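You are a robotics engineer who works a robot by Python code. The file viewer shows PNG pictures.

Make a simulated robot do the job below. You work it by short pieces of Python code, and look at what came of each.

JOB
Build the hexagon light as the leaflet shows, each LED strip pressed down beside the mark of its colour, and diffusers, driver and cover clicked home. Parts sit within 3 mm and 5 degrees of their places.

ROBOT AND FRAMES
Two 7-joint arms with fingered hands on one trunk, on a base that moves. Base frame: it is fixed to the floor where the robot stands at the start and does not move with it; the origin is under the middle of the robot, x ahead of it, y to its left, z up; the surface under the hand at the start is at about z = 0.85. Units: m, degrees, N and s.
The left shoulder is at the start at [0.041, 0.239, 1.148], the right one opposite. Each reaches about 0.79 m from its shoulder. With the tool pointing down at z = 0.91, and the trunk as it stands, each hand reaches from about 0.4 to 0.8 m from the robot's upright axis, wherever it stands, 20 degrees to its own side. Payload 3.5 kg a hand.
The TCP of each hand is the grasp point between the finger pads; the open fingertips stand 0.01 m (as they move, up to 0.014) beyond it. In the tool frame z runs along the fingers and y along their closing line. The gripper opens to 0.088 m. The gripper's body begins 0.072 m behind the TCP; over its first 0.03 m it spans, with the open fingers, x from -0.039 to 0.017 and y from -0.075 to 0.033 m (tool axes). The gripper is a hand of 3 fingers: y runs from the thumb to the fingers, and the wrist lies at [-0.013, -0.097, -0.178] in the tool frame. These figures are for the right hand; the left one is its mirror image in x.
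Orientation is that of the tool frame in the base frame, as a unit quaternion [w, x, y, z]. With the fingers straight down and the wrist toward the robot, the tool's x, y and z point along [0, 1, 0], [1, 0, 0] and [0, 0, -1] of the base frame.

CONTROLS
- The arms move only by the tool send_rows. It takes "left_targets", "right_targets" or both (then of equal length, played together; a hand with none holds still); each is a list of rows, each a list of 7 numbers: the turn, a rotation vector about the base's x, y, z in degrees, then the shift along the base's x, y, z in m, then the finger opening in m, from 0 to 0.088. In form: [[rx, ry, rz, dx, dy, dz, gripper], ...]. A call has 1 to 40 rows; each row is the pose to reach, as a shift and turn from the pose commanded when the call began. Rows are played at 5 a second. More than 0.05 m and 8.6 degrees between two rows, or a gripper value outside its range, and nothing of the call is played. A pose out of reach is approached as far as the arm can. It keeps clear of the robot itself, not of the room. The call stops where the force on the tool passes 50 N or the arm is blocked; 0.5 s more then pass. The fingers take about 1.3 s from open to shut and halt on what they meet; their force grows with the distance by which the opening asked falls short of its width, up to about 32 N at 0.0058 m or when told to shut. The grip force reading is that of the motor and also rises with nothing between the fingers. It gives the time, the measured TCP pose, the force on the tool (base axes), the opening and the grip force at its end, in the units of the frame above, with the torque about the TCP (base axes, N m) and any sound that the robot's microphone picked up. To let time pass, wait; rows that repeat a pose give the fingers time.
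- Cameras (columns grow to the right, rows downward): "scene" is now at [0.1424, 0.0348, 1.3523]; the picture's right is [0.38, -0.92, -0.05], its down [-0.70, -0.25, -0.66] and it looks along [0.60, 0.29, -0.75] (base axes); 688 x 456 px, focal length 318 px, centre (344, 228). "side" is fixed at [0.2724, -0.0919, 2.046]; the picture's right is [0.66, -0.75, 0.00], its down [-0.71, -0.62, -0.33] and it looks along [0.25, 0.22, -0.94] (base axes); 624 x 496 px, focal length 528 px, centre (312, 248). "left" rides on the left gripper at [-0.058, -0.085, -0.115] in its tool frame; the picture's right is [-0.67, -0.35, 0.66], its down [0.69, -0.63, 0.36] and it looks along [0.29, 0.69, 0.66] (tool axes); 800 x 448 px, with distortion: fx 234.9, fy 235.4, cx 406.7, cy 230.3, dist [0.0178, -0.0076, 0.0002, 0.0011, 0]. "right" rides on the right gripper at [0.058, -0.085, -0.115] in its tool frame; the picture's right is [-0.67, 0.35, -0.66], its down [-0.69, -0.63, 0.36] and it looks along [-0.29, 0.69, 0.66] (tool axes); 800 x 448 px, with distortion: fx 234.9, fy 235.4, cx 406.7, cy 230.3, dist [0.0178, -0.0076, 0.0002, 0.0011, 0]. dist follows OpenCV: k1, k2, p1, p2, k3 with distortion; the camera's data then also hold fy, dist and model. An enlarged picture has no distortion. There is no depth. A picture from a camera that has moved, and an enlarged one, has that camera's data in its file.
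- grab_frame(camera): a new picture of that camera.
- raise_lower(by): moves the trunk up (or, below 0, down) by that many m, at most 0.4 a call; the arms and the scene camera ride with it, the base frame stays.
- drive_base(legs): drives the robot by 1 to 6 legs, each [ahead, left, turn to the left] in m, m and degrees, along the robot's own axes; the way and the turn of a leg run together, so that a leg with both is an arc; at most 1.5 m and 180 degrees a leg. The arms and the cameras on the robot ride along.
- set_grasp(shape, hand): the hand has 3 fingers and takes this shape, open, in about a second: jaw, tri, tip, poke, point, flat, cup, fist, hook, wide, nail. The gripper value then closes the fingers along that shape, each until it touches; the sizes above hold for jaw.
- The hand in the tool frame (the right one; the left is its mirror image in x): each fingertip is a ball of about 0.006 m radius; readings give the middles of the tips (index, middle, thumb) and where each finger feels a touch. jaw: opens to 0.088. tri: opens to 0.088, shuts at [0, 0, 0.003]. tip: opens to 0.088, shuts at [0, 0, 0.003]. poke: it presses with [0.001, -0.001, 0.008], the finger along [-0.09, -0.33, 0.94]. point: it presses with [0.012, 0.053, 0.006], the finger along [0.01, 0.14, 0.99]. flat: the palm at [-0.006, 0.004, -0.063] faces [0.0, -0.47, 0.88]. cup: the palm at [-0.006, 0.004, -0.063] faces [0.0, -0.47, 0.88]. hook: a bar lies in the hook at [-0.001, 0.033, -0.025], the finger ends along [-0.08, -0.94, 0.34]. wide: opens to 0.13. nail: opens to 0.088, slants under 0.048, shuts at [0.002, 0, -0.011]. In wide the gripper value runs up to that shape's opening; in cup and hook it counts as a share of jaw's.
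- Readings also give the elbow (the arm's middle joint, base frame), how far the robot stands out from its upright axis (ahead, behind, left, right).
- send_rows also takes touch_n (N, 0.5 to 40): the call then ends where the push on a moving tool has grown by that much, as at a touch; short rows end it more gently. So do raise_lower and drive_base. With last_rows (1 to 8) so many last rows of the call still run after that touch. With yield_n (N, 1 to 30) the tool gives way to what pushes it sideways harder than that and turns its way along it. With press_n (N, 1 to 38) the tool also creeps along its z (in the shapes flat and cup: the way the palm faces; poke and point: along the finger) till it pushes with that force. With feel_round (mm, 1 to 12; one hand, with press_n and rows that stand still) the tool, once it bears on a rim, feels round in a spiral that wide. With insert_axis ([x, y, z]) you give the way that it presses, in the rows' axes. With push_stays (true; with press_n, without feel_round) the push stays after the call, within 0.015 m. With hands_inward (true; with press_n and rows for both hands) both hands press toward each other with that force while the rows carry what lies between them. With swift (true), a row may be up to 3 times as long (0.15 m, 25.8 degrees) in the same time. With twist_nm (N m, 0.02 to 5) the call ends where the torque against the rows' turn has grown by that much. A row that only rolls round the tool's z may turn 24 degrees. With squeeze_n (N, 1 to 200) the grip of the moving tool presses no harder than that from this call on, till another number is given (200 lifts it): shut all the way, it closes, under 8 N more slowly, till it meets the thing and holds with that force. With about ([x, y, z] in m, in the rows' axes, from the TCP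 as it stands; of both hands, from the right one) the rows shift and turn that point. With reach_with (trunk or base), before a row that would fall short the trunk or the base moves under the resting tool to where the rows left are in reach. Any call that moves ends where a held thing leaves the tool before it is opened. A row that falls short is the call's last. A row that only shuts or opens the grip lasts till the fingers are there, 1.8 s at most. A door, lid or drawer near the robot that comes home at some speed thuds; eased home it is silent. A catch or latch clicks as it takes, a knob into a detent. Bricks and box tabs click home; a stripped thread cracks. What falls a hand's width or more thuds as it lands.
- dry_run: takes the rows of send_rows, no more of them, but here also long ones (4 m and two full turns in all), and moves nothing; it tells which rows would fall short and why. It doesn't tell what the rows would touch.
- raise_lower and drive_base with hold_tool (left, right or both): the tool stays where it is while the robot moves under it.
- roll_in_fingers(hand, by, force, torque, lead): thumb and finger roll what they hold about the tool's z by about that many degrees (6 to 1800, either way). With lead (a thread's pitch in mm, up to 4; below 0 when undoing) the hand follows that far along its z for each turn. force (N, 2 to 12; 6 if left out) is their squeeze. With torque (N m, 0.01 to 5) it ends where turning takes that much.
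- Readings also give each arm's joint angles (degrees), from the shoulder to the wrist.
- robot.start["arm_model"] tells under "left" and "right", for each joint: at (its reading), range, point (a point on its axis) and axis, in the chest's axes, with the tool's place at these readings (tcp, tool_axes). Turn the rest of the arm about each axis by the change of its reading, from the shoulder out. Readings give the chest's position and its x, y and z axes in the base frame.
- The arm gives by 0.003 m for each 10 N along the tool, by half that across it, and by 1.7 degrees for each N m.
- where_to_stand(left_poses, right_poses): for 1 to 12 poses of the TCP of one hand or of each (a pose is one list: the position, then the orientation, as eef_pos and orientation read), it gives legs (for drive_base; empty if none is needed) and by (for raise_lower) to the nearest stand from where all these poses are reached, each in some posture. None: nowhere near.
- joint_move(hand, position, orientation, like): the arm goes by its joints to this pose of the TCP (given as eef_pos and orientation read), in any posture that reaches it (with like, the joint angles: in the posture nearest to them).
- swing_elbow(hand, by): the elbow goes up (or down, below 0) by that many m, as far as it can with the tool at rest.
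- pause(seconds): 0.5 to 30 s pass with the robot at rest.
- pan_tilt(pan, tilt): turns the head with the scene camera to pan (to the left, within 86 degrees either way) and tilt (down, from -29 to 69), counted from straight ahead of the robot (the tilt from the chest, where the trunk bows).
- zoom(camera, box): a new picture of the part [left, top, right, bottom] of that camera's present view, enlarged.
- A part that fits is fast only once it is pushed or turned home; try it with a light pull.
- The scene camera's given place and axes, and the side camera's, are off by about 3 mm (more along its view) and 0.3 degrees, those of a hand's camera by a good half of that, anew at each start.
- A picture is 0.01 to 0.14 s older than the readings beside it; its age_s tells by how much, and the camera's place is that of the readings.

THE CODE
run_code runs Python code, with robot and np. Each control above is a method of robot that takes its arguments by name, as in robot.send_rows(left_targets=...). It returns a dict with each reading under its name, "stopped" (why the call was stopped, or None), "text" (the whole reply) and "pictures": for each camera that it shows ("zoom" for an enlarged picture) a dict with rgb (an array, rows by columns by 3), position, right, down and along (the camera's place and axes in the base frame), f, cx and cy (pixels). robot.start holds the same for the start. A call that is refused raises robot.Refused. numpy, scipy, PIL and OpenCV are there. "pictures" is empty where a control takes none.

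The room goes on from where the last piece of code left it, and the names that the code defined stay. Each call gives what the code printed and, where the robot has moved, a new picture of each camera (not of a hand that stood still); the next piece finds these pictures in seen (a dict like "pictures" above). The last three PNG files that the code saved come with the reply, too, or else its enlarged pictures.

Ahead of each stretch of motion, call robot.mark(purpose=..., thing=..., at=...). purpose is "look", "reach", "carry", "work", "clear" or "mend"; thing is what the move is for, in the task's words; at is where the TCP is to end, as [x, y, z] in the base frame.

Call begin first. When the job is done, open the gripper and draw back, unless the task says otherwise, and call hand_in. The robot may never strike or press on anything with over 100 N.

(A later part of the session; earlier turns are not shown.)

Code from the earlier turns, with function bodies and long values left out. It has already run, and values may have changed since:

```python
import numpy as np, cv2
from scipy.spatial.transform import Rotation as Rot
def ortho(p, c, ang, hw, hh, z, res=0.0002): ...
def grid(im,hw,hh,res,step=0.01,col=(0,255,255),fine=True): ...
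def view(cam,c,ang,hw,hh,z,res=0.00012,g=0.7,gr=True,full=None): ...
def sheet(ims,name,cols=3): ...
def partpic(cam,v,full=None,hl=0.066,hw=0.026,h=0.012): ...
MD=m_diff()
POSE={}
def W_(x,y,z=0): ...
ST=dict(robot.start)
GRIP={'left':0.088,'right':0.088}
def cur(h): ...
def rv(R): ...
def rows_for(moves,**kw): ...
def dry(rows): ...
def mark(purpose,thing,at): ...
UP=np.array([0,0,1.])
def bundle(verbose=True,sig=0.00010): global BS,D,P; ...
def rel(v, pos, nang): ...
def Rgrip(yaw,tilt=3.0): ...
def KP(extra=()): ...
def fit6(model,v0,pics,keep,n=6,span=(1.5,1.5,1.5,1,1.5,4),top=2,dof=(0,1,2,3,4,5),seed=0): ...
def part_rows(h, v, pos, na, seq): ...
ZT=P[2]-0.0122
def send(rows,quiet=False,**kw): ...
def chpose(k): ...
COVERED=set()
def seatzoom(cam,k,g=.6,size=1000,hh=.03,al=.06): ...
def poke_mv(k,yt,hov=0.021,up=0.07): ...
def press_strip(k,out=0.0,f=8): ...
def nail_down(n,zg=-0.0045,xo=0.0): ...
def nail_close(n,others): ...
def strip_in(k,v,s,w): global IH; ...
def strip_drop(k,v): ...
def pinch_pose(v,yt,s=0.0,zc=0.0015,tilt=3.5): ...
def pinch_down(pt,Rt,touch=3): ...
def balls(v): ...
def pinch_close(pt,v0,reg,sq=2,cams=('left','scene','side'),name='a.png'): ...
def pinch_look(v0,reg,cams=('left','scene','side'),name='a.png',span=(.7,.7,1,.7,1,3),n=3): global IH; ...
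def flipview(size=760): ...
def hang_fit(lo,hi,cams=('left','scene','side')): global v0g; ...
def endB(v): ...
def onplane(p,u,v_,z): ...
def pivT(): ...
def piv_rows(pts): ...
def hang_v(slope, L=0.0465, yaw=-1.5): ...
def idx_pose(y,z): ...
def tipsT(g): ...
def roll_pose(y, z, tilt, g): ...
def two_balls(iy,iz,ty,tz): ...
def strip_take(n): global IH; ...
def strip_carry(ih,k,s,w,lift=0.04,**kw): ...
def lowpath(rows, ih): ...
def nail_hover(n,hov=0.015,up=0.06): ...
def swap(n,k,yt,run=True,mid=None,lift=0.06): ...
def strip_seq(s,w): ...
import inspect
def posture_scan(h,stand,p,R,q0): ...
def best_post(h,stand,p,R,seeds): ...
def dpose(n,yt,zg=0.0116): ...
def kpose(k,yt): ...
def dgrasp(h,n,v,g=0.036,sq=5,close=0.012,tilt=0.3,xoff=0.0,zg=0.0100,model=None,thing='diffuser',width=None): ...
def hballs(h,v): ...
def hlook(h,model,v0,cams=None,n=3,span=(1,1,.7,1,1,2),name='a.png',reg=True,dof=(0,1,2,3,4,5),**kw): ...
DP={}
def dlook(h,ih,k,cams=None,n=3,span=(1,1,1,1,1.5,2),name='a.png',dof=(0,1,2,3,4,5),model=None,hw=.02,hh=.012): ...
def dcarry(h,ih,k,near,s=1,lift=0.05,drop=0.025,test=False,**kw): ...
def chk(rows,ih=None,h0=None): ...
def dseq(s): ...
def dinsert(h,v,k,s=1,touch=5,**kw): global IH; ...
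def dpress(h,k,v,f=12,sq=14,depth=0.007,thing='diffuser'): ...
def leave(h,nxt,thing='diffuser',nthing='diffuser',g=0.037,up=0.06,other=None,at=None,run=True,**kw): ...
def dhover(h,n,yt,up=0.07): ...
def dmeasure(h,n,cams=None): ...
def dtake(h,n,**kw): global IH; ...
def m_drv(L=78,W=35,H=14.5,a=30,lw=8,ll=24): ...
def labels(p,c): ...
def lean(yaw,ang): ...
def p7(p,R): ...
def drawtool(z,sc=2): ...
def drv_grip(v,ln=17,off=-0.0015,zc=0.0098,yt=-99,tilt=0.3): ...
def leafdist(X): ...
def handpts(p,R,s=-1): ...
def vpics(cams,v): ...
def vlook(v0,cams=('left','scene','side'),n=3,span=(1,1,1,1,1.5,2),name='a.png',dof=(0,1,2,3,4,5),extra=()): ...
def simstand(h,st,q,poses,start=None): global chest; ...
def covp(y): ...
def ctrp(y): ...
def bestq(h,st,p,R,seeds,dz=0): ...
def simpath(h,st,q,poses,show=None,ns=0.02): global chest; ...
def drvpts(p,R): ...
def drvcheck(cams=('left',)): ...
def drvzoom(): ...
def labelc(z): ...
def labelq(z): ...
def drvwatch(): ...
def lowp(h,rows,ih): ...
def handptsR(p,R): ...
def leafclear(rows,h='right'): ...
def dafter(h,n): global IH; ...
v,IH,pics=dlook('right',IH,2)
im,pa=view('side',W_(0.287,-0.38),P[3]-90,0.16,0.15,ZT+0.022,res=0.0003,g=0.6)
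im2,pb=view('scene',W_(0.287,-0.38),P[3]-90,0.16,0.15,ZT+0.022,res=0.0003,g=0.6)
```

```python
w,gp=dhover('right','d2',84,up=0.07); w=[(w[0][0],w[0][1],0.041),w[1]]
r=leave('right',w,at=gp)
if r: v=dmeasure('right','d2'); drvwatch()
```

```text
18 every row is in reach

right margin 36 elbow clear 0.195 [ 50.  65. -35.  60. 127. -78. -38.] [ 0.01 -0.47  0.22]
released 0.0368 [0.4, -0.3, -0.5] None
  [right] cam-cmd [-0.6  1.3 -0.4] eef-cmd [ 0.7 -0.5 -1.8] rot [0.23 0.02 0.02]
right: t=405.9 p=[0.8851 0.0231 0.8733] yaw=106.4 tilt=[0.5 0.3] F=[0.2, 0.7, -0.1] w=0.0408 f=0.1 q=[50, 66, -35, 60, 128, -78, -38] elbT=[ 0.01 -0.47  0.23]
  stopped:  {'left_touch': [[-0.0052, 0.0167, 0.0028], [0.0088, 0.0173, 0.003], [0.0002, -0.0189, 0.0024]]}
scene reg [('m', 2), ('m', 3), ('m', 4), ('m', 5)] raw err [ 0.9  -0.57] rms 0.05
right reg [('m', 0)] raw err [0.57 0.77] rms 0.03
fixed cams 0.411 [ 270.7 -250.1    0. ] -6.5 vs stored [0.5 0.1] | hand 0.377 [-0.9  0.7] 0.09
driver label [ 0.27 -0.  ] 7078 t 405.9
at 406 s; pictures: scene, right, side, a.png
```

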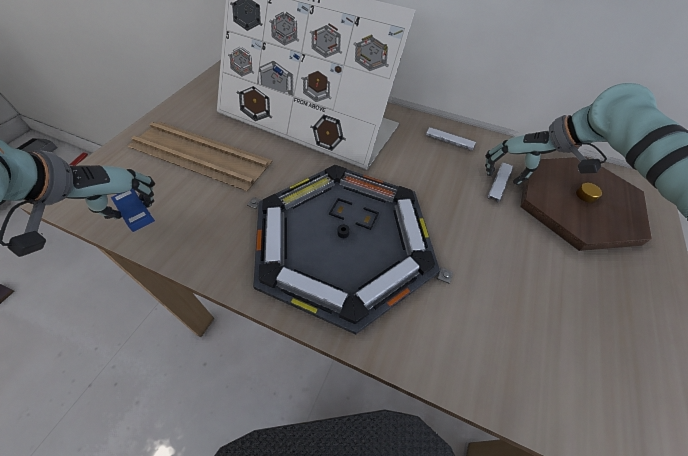

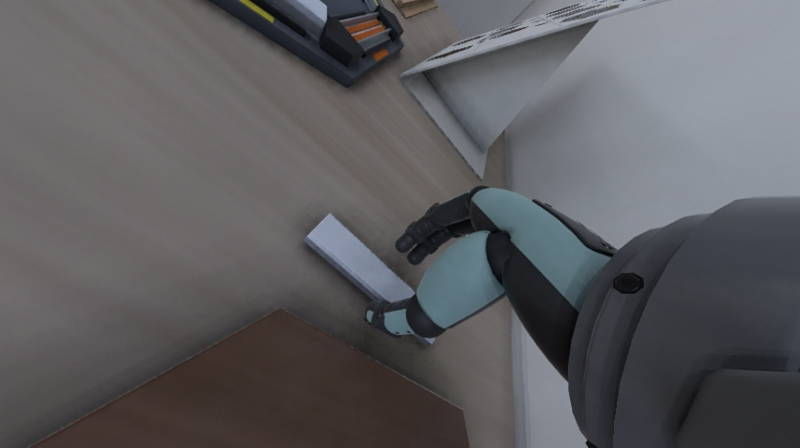

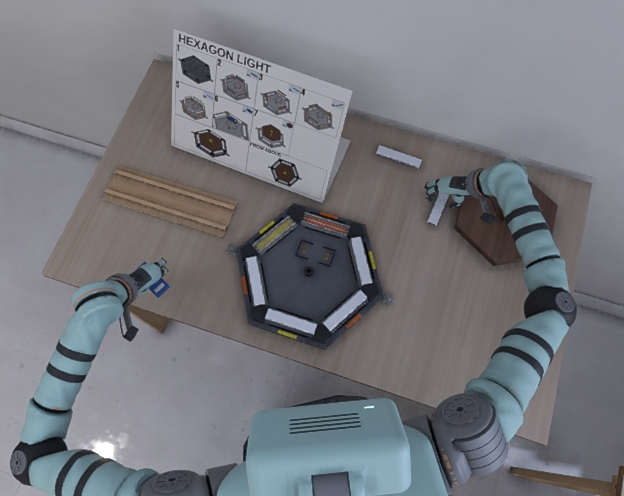

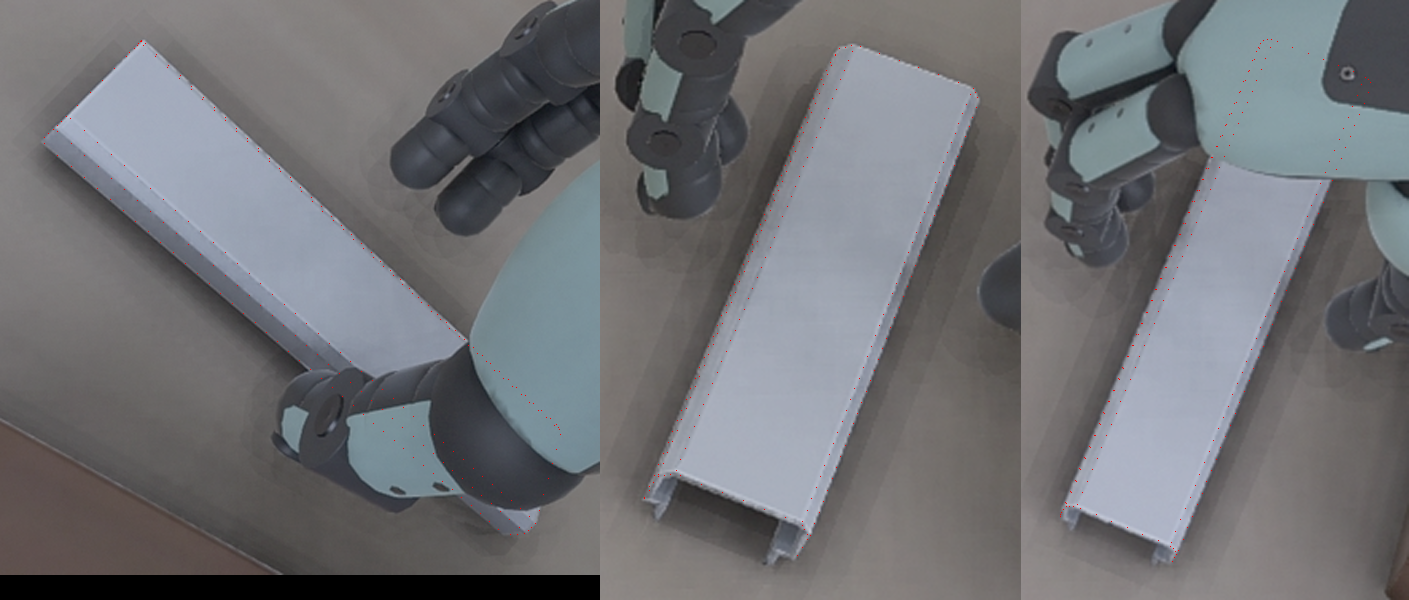

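```python
pos,na=chpose(2); v0=np.r_[pos+UP*0.0075,na-90,0,0]; pp=[partpic(c,v0,hw=.02) for c in ('scene','side')]
vv,sc=fit6(MD,v0,pp,KP(),n=3,span=(.5,.5,.7,.3,.3,1),dof=(0,1,2,3)); print('seat 2',round(sc,3),rel(vv,pos,na)); DP[2]=vv
v=dtake('right','d2')
if v is not None:
    rows=dcarry('right',IH,1,60,s=-1,lift=0.06,test=True); ok=chk(rows); print(lowp('right',rows['right'],IH),leafclear(rows))
```

```text
seat 2 0.383 [1.16 0.23 7.2  0.42 0.   0.  ]
regparts [-0.16  0.91  1.32 -0.74 -0.03 -0.22] 0.396 tool shift [ 1.2  0.3 -1.4] vs eef [-0.2  2.1 -0. ] vs cmd [ 0.5  1.6 -1.8]
centre by [ 0.8 -0.6  0. ] [-0.18 -0.14 -0.13] height 12.2
  [right] cam-cmd [0.1 1.8 0.6] eef-cmd [0.3 1.5 0.3] rot [ 0.21 -0.26  0.25]
right: t=407.3 p=[0.8854 0.0245 0.8602] yaw=106.4 tilt=[ 0.2 -0.1] F=[0.1, -1.2, 2.4] w=0.0353 f=0.0 q=[49, 64, -35, 59, 127, -77, -40] elbT=[ 0.01 -0.47  0.22]
  stopped:  {'left_touch': [[-0.0051, 0.0174, 0.0031], [0.0105, 0.0189, 0.0025], [-0.0001, -0.0179, 0.0022]], 'right_touch': [[0.0086, 0.0247, 0.0107], None, None]}
[[0.005, 0.0223, 0.0044], [-0.0083, 0.0242, 0.0023], [0.0002, -0.0252, 0.0026]]
TCP over table 8.0 9.1
  [right] cam-cmd [-0.2  1.9  1.3] eef-cmd [ 1.6  0.1 -0.8] rot [ 0.12 -0.06  0.1 ]
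right: t=408.0 p=[0.8867 0.0231 0.8593] yaw=106.4 tilt=[ 0.2 -0.1] F=[0.0, 0.8, 2.0] w=0.0257 f=5.6 q=[49, 64, -35, 59, 127, -77, -40] elbT=[ 0.01 -0.47  0.22]
  stopped:  {'left_touch': [[-0.005, 0.0175, 0.0031], [0.0096, 0.0182, 0.003], [-0.0008, -0.0178, 0.0022]], 'right_touch': [[0.0061, 0.0145, 0.0058], [-0.0094, 0.0115, 0.0036], [0.0012, -0.0134, 0.0036]]}
[[0.0057, 0.0166, 0.0032], [-0.0087, 0.0181, 0.0029], [-0.0004, -0.0169, 0.0015]]
scene reg [('m', 2), ('m', 3), ('m', 4), ('m', 5)] raw err [ 0.81 -0.6 ] rms 0.05
regparts [-0.93  0.78  2.   -0.55 -0.99 -1.18] 0.387 tool shift [ 0.3  0.2 -2.6] vs eef [-1.4  2.  -0.5] vs cmd [ 0.2  2.1 -1.3]
0.364 [ 270.2 -249.6    0.4] [-5.2 -0.1  1.5] in hand: [ 0.36 -0.05  7.31] mm, turn [-1.54 -0.03 -0.95] balls [[-5.1, 16.8, 3.7], [9.4, 18.1, 3.9], [0.5, -16.7, 6.3]]
16 every row is in reach

right margin 37 elbow clear 0.218 [ 76.  31. -63.  83.  70. -78.  63.] [ 0.02 -0.26  0.22]
[(269, -248, 8), (264, -238, 27), (248, -211, 44), (230, -179, 53), (211, -147, 57), (192, -114, 59), (173, -81, 59), (154, -48, 59), (135, -16, 57), (116, 16, 55), (97, 49, 52), (81, 77, 47), (71, 95, 42), (65, 104, 36), (64, 107, 31), (64, 107, 30)] 0.06305072173667117
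at 408 s; pictures: scene, right, side, a.png
```

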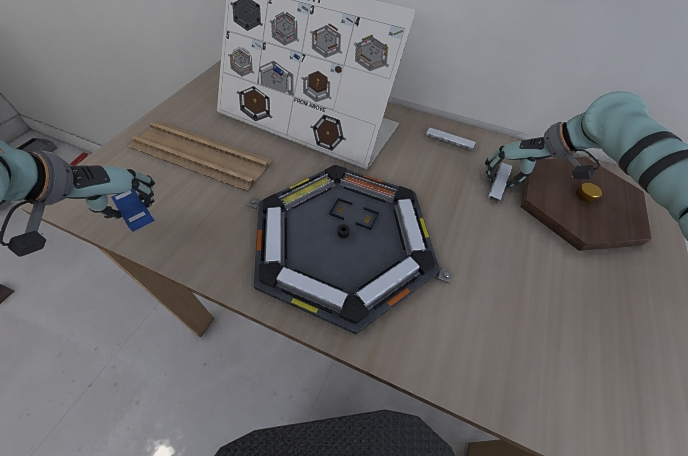

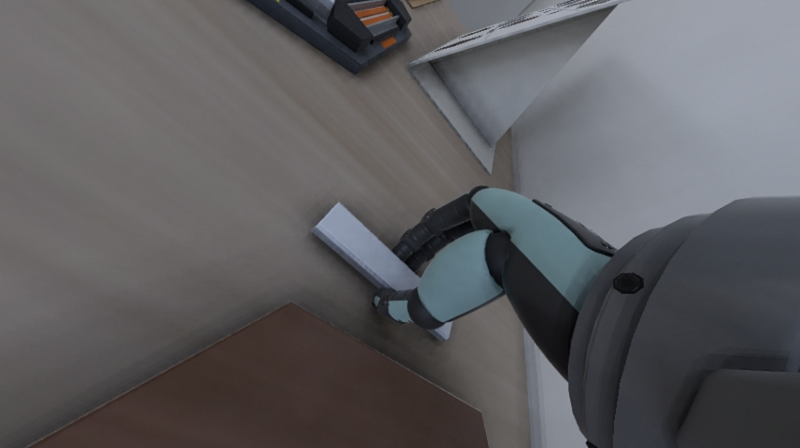

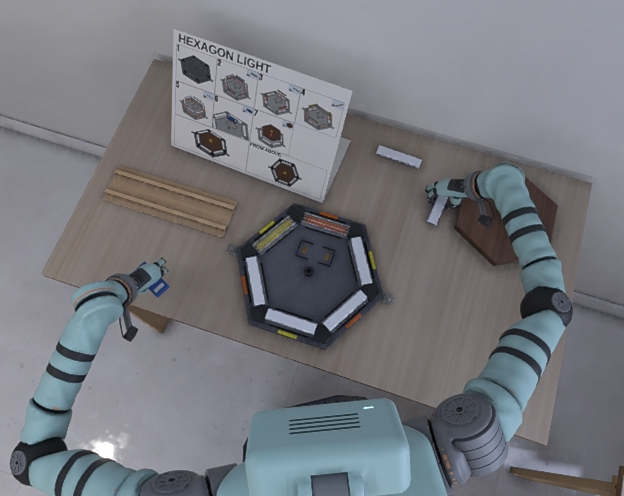

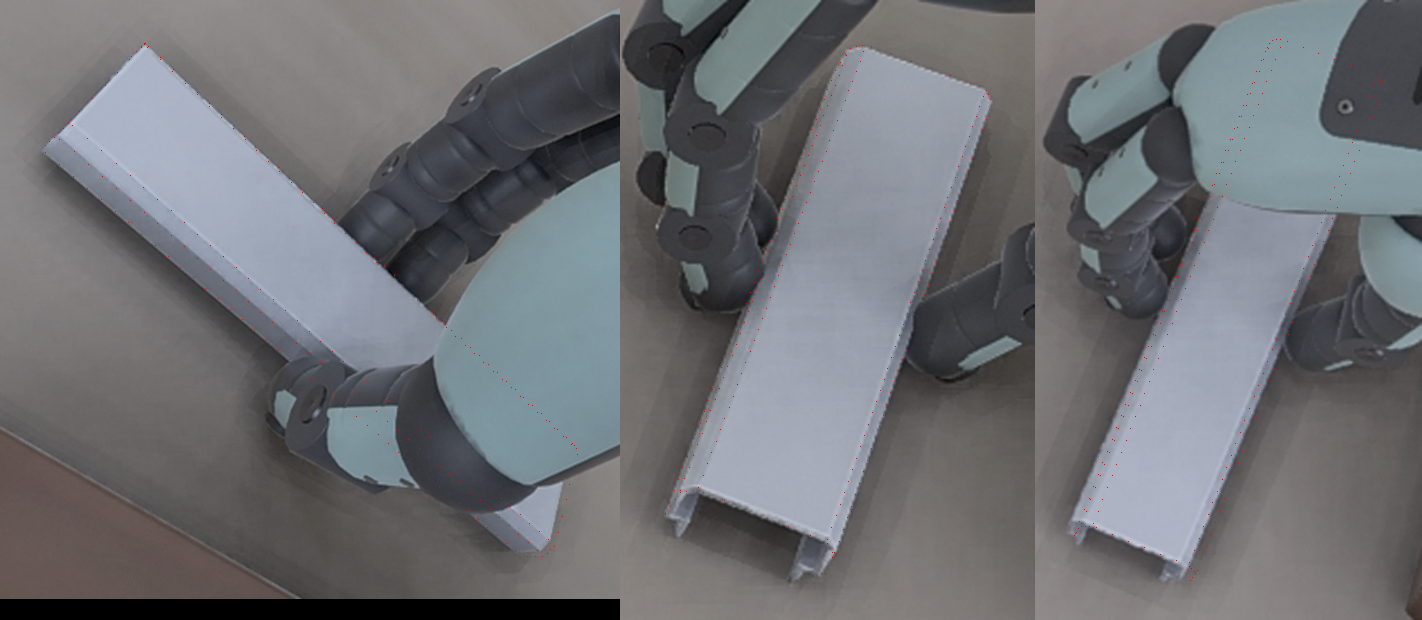

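```python
mark('carry','diffuser',chpose(1)[0]+UP*0.0165)
r=send({'right':np.array([np.r_[0,0,0,0,0,0.002,0.012],np.r_[0,0,0,0,0,0.006,0.012]])}); print(ST['right_fingertips'])
v0=POSE['d2'].copy(); v0[2]+=0.005
v,IH,pics=hlook('right',MD,v0,n=4,span=(1,1,1.5,1,1,2))
```

```text
[right] cam-cmd [ 0.1  1.  -0.2] eef-cmd [0.9 0.4 0.4] rot [ 0.14 -0.23  0.06]
right: t=408.8 p=[0.886  0.0234 0.8665] yaw=106.4 tilt=[ 0.1 -0.2] F=[-1.0, -0.3, 0.3] w=0.0226 f=5.1 q=[49, 65, -35, 60, 127, -77, -39] elbT=[ 0.01 -0.48  0.22]
  stopped:  {'left_touch': [[-0.0048, 0.0167, 0.0025], [0.01, 0.0182, 0.003], [0.0002, -0.0183, 0.0016]], 'right_touch': [[0.0043, 0.0121, 0.0032], [-0.0091, 0.0123, 0.0028], [-0.0001, -0.0118, 0.0015]]}
[[0.0057, 0.0166, 0.0032], [-0.0089, 0.0172, 0.0037], [-0.0004, -0.0169, 0.0015]]
scene reg [('m', 2), ('m', 3), ('m', 4), ('m', 5)] raw err [ 0.85 -0.59] rms 0.04
right reg [('m', 0)] raw err [-0.11 -0.03] rms 0.02
0.39 [ 269.6 -250.8    7.3] [-5.4 -0.3  1.9] in hand: [ 0.46 -0.38  7.44] mm, turn [-1.64 -0.2  -0.94] balls [[-4.9, 17.2, 3.8], [9.7, 17.5, 3.2], [0.6, -16.4, 6.4]]
at 409 s; pictures: scene, right, side, a.png
```

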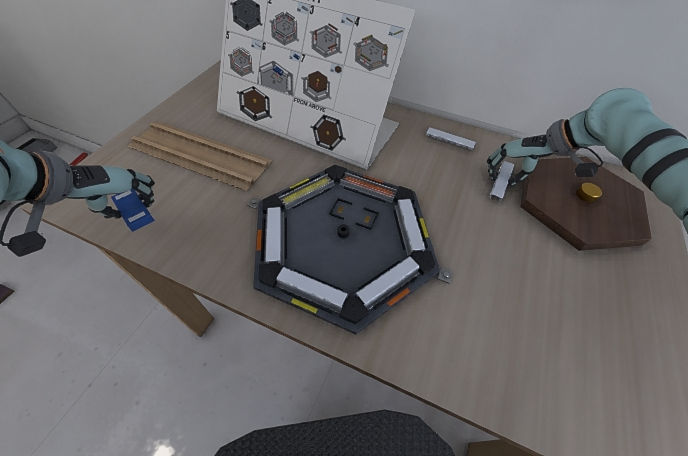

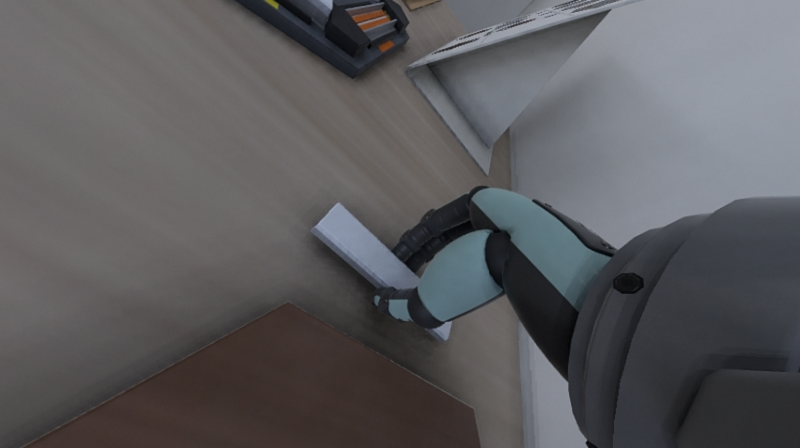

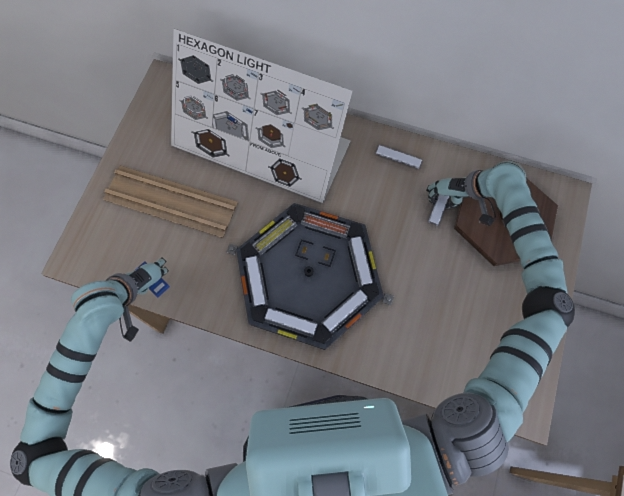

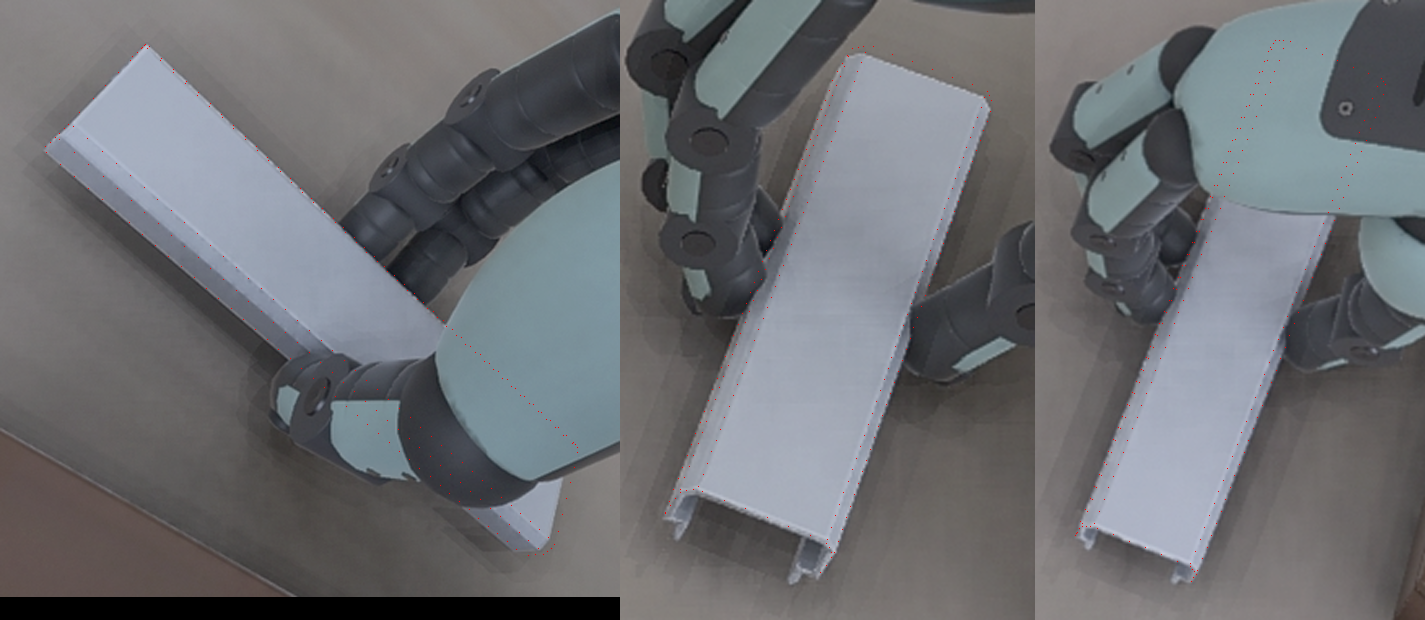

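```python
def soften(ih,z=0.0086,k=0.5):
    sg=np.sign(ih[1][0,0]); F=np.diag([sg,-sg,-1]); e=Rot.from_matrix(ih[1]@F).as_rotvec(); e[0]*=k
    return np.array([ih[0][0],ih[0][1],0.5*(z+ih[0][2])]),Rot.from_rotvec(e).as_matrix()@F
IH=soften(IH)
rows=dcarry('right',IH,1,60,s=-1,lift=0.055,test=True); ok=chk(rows); print(leafclear(rows))
if ok: v,IH,pics=dcarry('right',IH,1,60,s=-1,lift=0.055); drvwatch()
```

```text
16 every row is in reach

right margin 37 elbow clear 0.218 [ 75.  31. -63.  83.  69. -78.  63.] [ 0.02 -0.26  0.22]
0.0632712223964806
  [right] cam-cmd [-0.4  0.8 -1.2] eef-cmd [ 1.3 -0.4 -1.7] rot [-0.19  0.04 -0.09]
right: t=412.9 p=[0.5581 0.2731 0.8911] yaw=81.7 tilt=[-1.2 -2.7] F=[-0.2, 0.3, -0.6] w=0.0223 f=4.9 q=[75, 32, -62, 85, 69, -78, 63] elbT=[ 0.02 -0.26  0.22]
  stopped:  {'left_touch': [[-0.0046, 0.0169, 0.0034], [0.0105, 0.0175, 0.0025], [0.0002, -0.0185, 0.0021]], 'right_touch': [[0.0043, 0.0115, 0.0028], [-0.0091, 0.012, 0.0021], [-0.0008, -0.0127, 0.002]]}
scene reg [('m', 2), ('m', 3), ('m', 4), ('m', 5)] raw err [ 0.85 -0.61] rms 0.06
right no marks
regparts [-0.06  0.31  0.47  0.2  -0.24  0.35] 0.4 tool shift [ 0.1  0.1 -0.5] vs eef [-1.6  1.3 -0.1] vs cmd [-0.2  0.9 -1.8]
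score 0.378 rel [ 1.55  0.06 20.09 -0.04  2.3  -1.04] in hand: [ 0.54 -0.22  7.86] mm, turn [ 0.18  0.5  -1.08] balls [[-4.9, 16.9, 4.7], [9.7, 17.2, 4.3], [0.6, -16.7, 6.3]]
driver label [-0.31  0.44] 6966 t 412.9
at 413 s; pictures: scene, right, side, a.png
```

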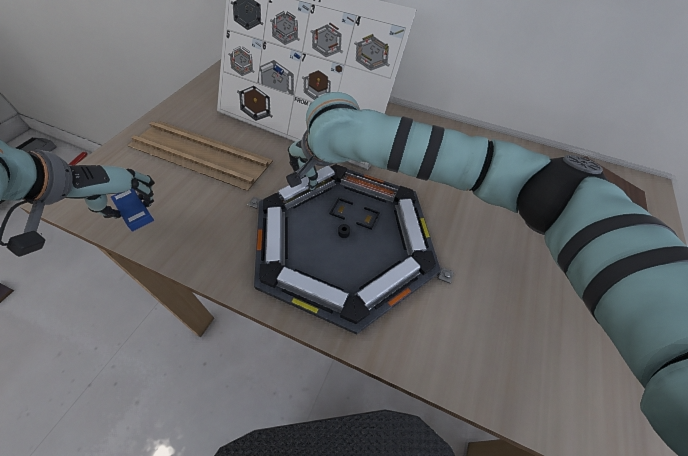

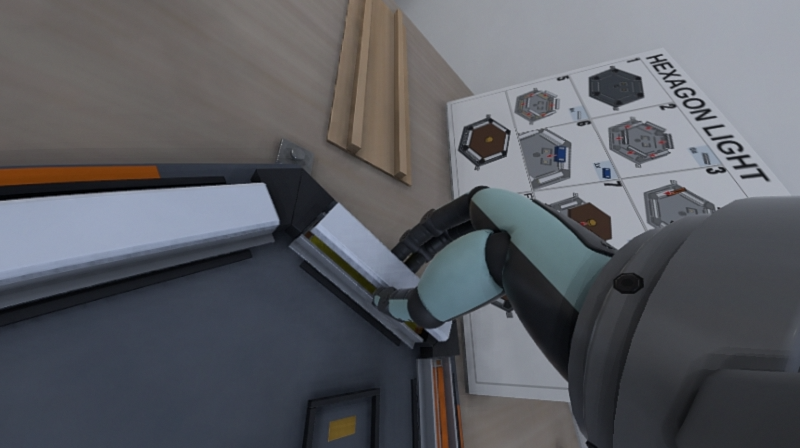

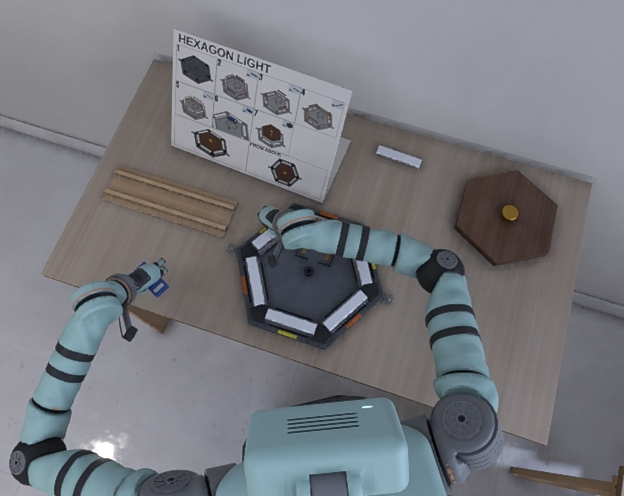

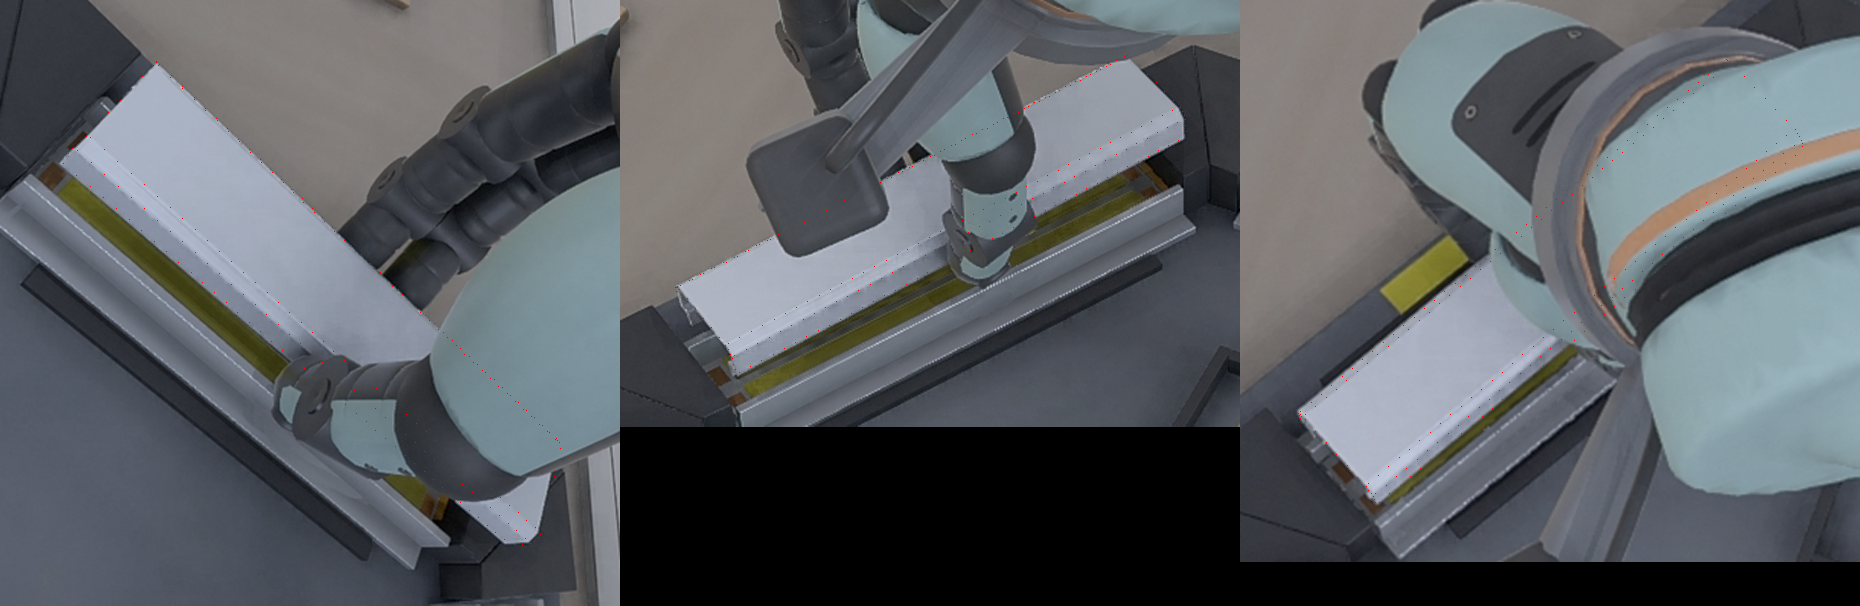

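```python
def dfinish(h,v,k,s):
    global IH
    pos,na=chpose(k); rows=part_rows(h,v,pos,na,dseq(s)); t=dry({h:rows}); assert 'every row is in reach' in t,t
    mark('carry','diffuser',pos+UP*0.0165)
    r=send({h:rows},touch_n=5); heard=r.get('heard'); print('HEARD',heard); v,IH,pics=dlook(h,IH,k); r_=rel(v,pos,na)
    if not heard and r_[2]<9.2 and abs(r_[1])<1.0 and abs(r_[4])<1.2 and abs(r_[3])<1.2:
        r=dpress(h,k,v,f=8,depth=0.0056); heard=r.get('heard'); v,IH,pics=dlook(h,IH,k,name='b.png')
    return v,heard
v,heard=dfinish('right',v,1,-1); drvwatch()
```

```text
[right] cam-cmd [1.5 1.9 0.1] eef-cmd [ 1.6  0.2 -0. ] rot [ 0.16 -0.23 -0.14]
right: t=415.5 p=[0.557  0.2737 0.8797] yaw=81.7 tilt=[ 0.3 -0.9] F=[0.1, -0.1, 2.5] w=0.0222 f=5.3 q=[73, 32, -62, 85, 67, -74, 62] elbT=[ 0.02 -0.27  0.21]
  stopped:  {'left_touch': [[-0.0052, 0.0175, 0.0033], [0.0096, 0.0177, 0.0036], [-0.0011, -0.0186, 0.0025]], 'right_touch': [[0.0052, 0.012, 0.003], [-0.0094, 0.0119, 0.0031], [-0.001, -0.0119, 0.002]]}
HEARD None
scene reg [('m', 2), ('m', 3), ('m', 4), ('m', 5)] raw err [ 0.83 -0.53] rms 0.05
right no marks
regparts [-0.7  -0.24 -0.08  0.13 -0.63  0.7 ] 0.398 tool shift [-1.1 -0.1 -0.6] vs eef [-1.2  1.5 -0.4] vs cmd [ 0.4  1.8 -0.5]
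score 0.402 rel [ 0.5   0.51  9.19 -0.65  0.57  1.33] in hand: [ 0.46 -0.67  6.98] mm, turn [-0.81  0.04 -0.52] balls [[-5.1, 17.4, 3.5], [9.5, 17.8, 3.0], [0.7, -16.2, 5.7]]
  [right] cam-cmd [-1.2  1.3  2.5] eef-cmd [ 0.8 -0.8  3. ] rot [ 0.31 -0.2  -0.17]
right: t=416.6 p=[0.5559 0.2725 0.8771] yaw=81.6 tilt=[ 0.5 -0.8] F=[0.1, 0.9, 8.9] w=0.0211 f=13.9 q=[72, 32, -62, 85, 66, -73, 62] elbT=[ 0.01 -0.27  0.21]
  stopped:  {'left_touch': [[-0.0048, 0.0179, 0.0029], [0.0097, 0.0182, 0.0026], [0.0, -0.0187, 0.0019]], 'right_touch': [[0.0038, 0.0116, 0.0029], [-0.0091, 0.0127, 0.0025], [-0.0001, -0.0118, 0.0022]], 'heard': 'snap'}
HEARD snap
scene reg [('m', 2), ('m', 3), ('m', 4), ('m', 5)] raw err [ 0.75 -0.58] rms 0.04
right no marks
regparts [-0.79  0.25  1.55 -0.77  1.9  -0.84] 0.409 tool shift [ 1.4  0.6 -0.9] vs eef [-0.7  2.7 -1.4] vs cmd [0.1 1.9 1.6]
score 0.365 rel [ 0.12  0.04  8.28 -0.54  0.74  0.07] in hand: [ 0.27 -0.98  4.33] mm, turn [ 0.75  0.5  -0.77] balls [[-4.7, 14.9, 1.1], [9.0, 16.5, 2.5], [-0.4, -14.7, 2.6]]
driver label [-0.32  0.43] 6955 t 416.6
at 417 s; pictures: scene, right, side, a.png, b.png
```

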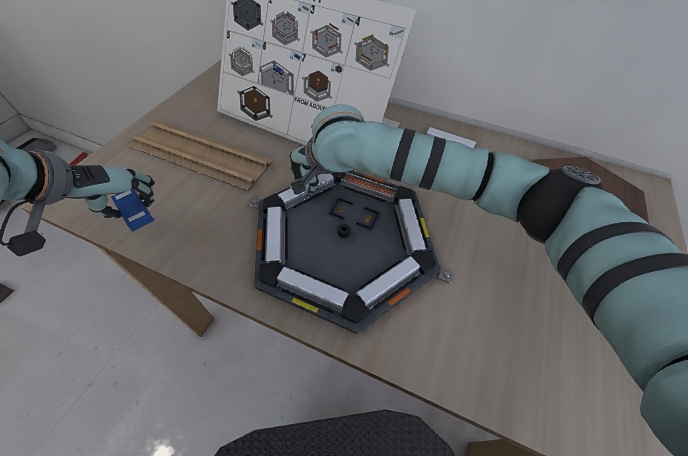

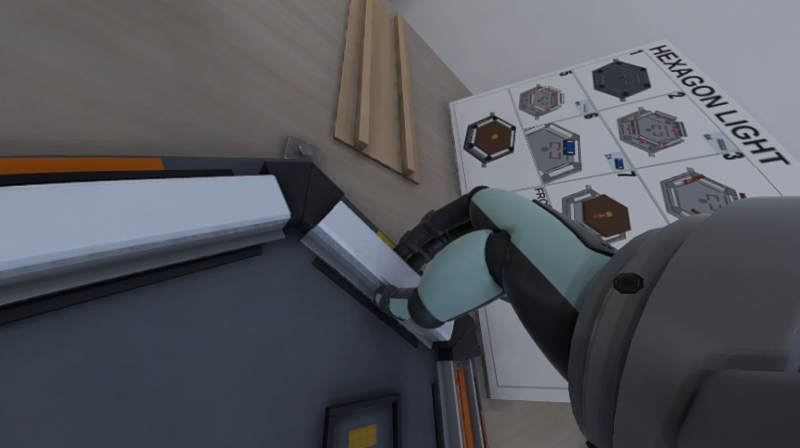

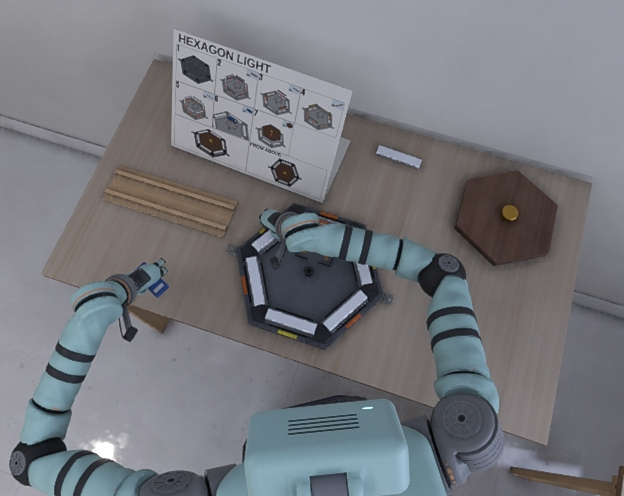

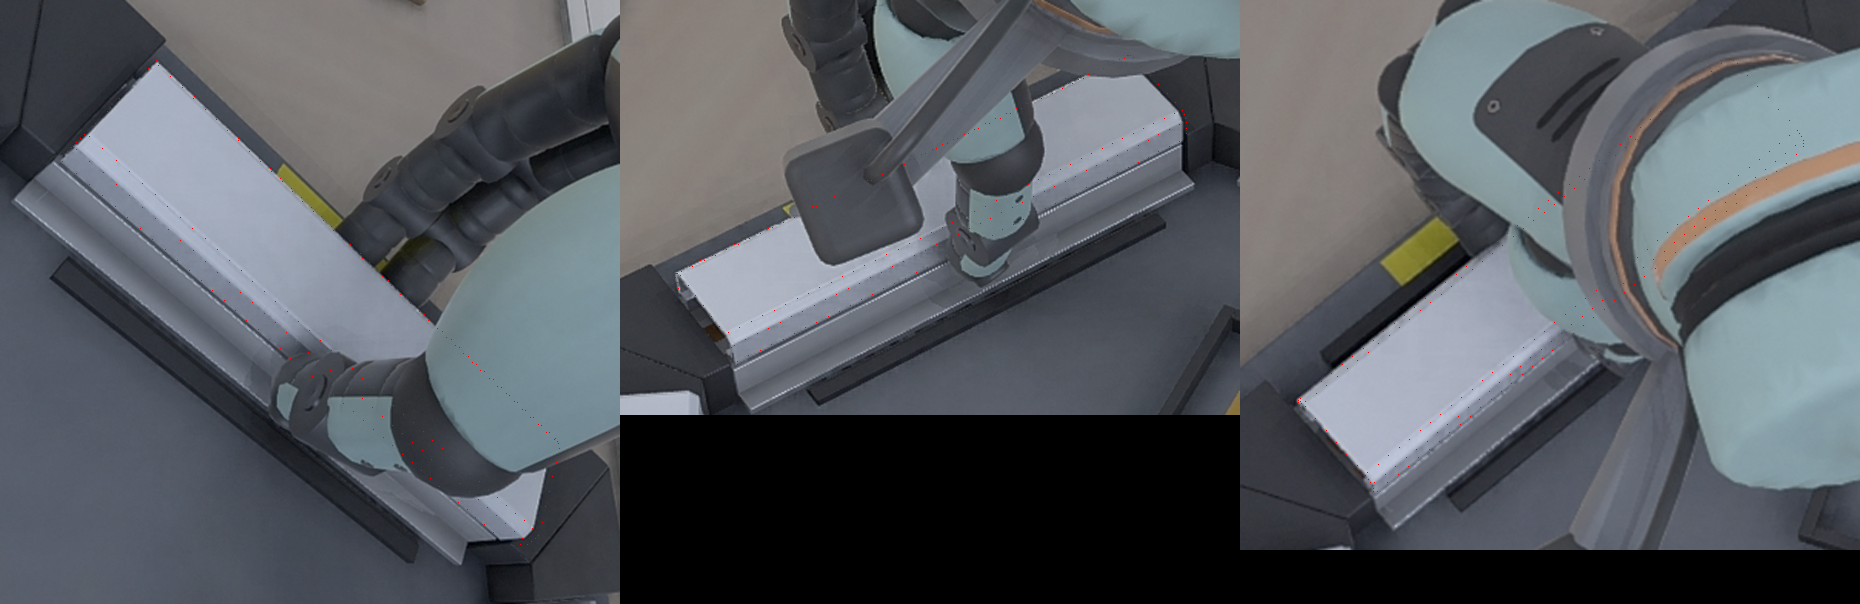

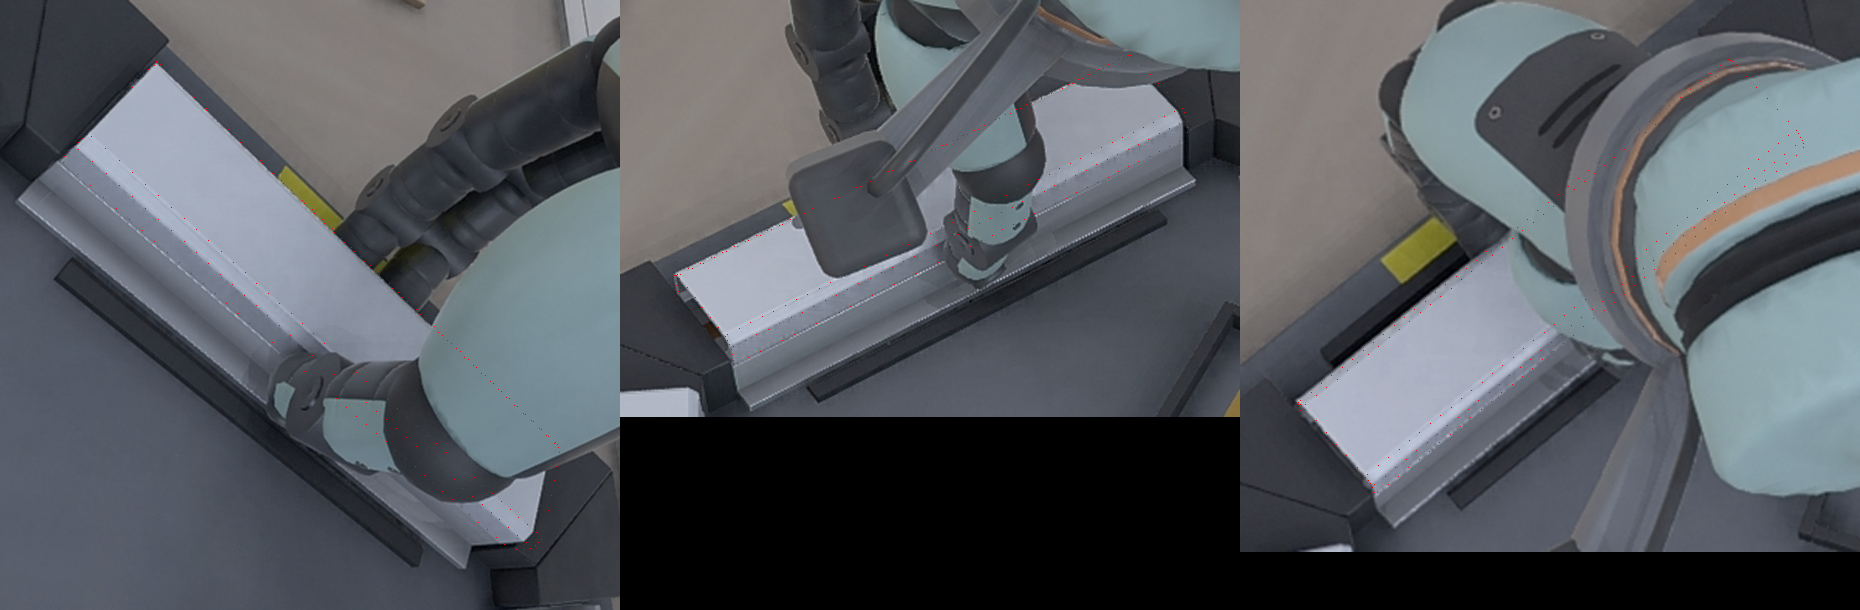

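```python
DP[1]=v.copy(); COVERED.add(1)
w,gp=dhover('right','d3',-3,up=0.07); w=[(W_(0.13,-0.12,0.10),Rgrip(P[3]+25,0.3),0.042)]+w
p,R=cur('right'); g0=GRIP['right']; GRIP['right']=0.037; rows=rows_for({'right':[(p+UP*0.06,None,None)]+w}); GRIP['right']=g0
lc=leafclear(rows); print('leaflet',lc)
if lc>0.03:
    r=leave('right',w,at=gp)
    if r: v=dmeasure('right','d3'); drvwatch()
```

```text
leaflet 0.07345598932574506
17 every row is in reach

right margin 29 elbow clear 0.21 [ 77.  37. -57.  31.  65. -68.  72.] [ 0.03 -0.29  0.24]
released 0.0266 [-0.3, -0.5, 0.0] [[0.0075, 0.0175, 0.0093], None, None]
  [right] cam-cmd [ 1.  -0.4 -1.4] eef-cmd [ 3.1  1.1 -3. ] rot [-0.21 -0.09  0.13]
right: t=422.0 p=[0.925  0.184  0.8731] yaw=19.8 tilt=[-0.  -0.3] F=[-0.1, -0.3, 0.3] w=0.0417 f=0.0 q=[76, 38, -57, 34, 65, -69, 73] elbT=[ 0.03 -0.29  0.24]
  stopped:  {'left_touch': [[-0.0052, 0.0175, 0.0032], [0.009, 0.018, 0.0024], [0.0001, -0.0183, 0.0022]]}
scene reg [('m', 1), ('m', 2), ('m', 3), ('m', 4), ('m', 5)] raw err [ 0.85 -0.59] rms 0.05
right no marks
fixed cams 0.347 [ 366.5 -119.4    0. ] -93.1 vs stored [0.5 0. ] | hand 0.39 [-0.1 -1.7] -0.17
driver label [-0.25  0.34] 6932 t 422.0
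at 422 s; pictures: scene, right, side, a.png
```

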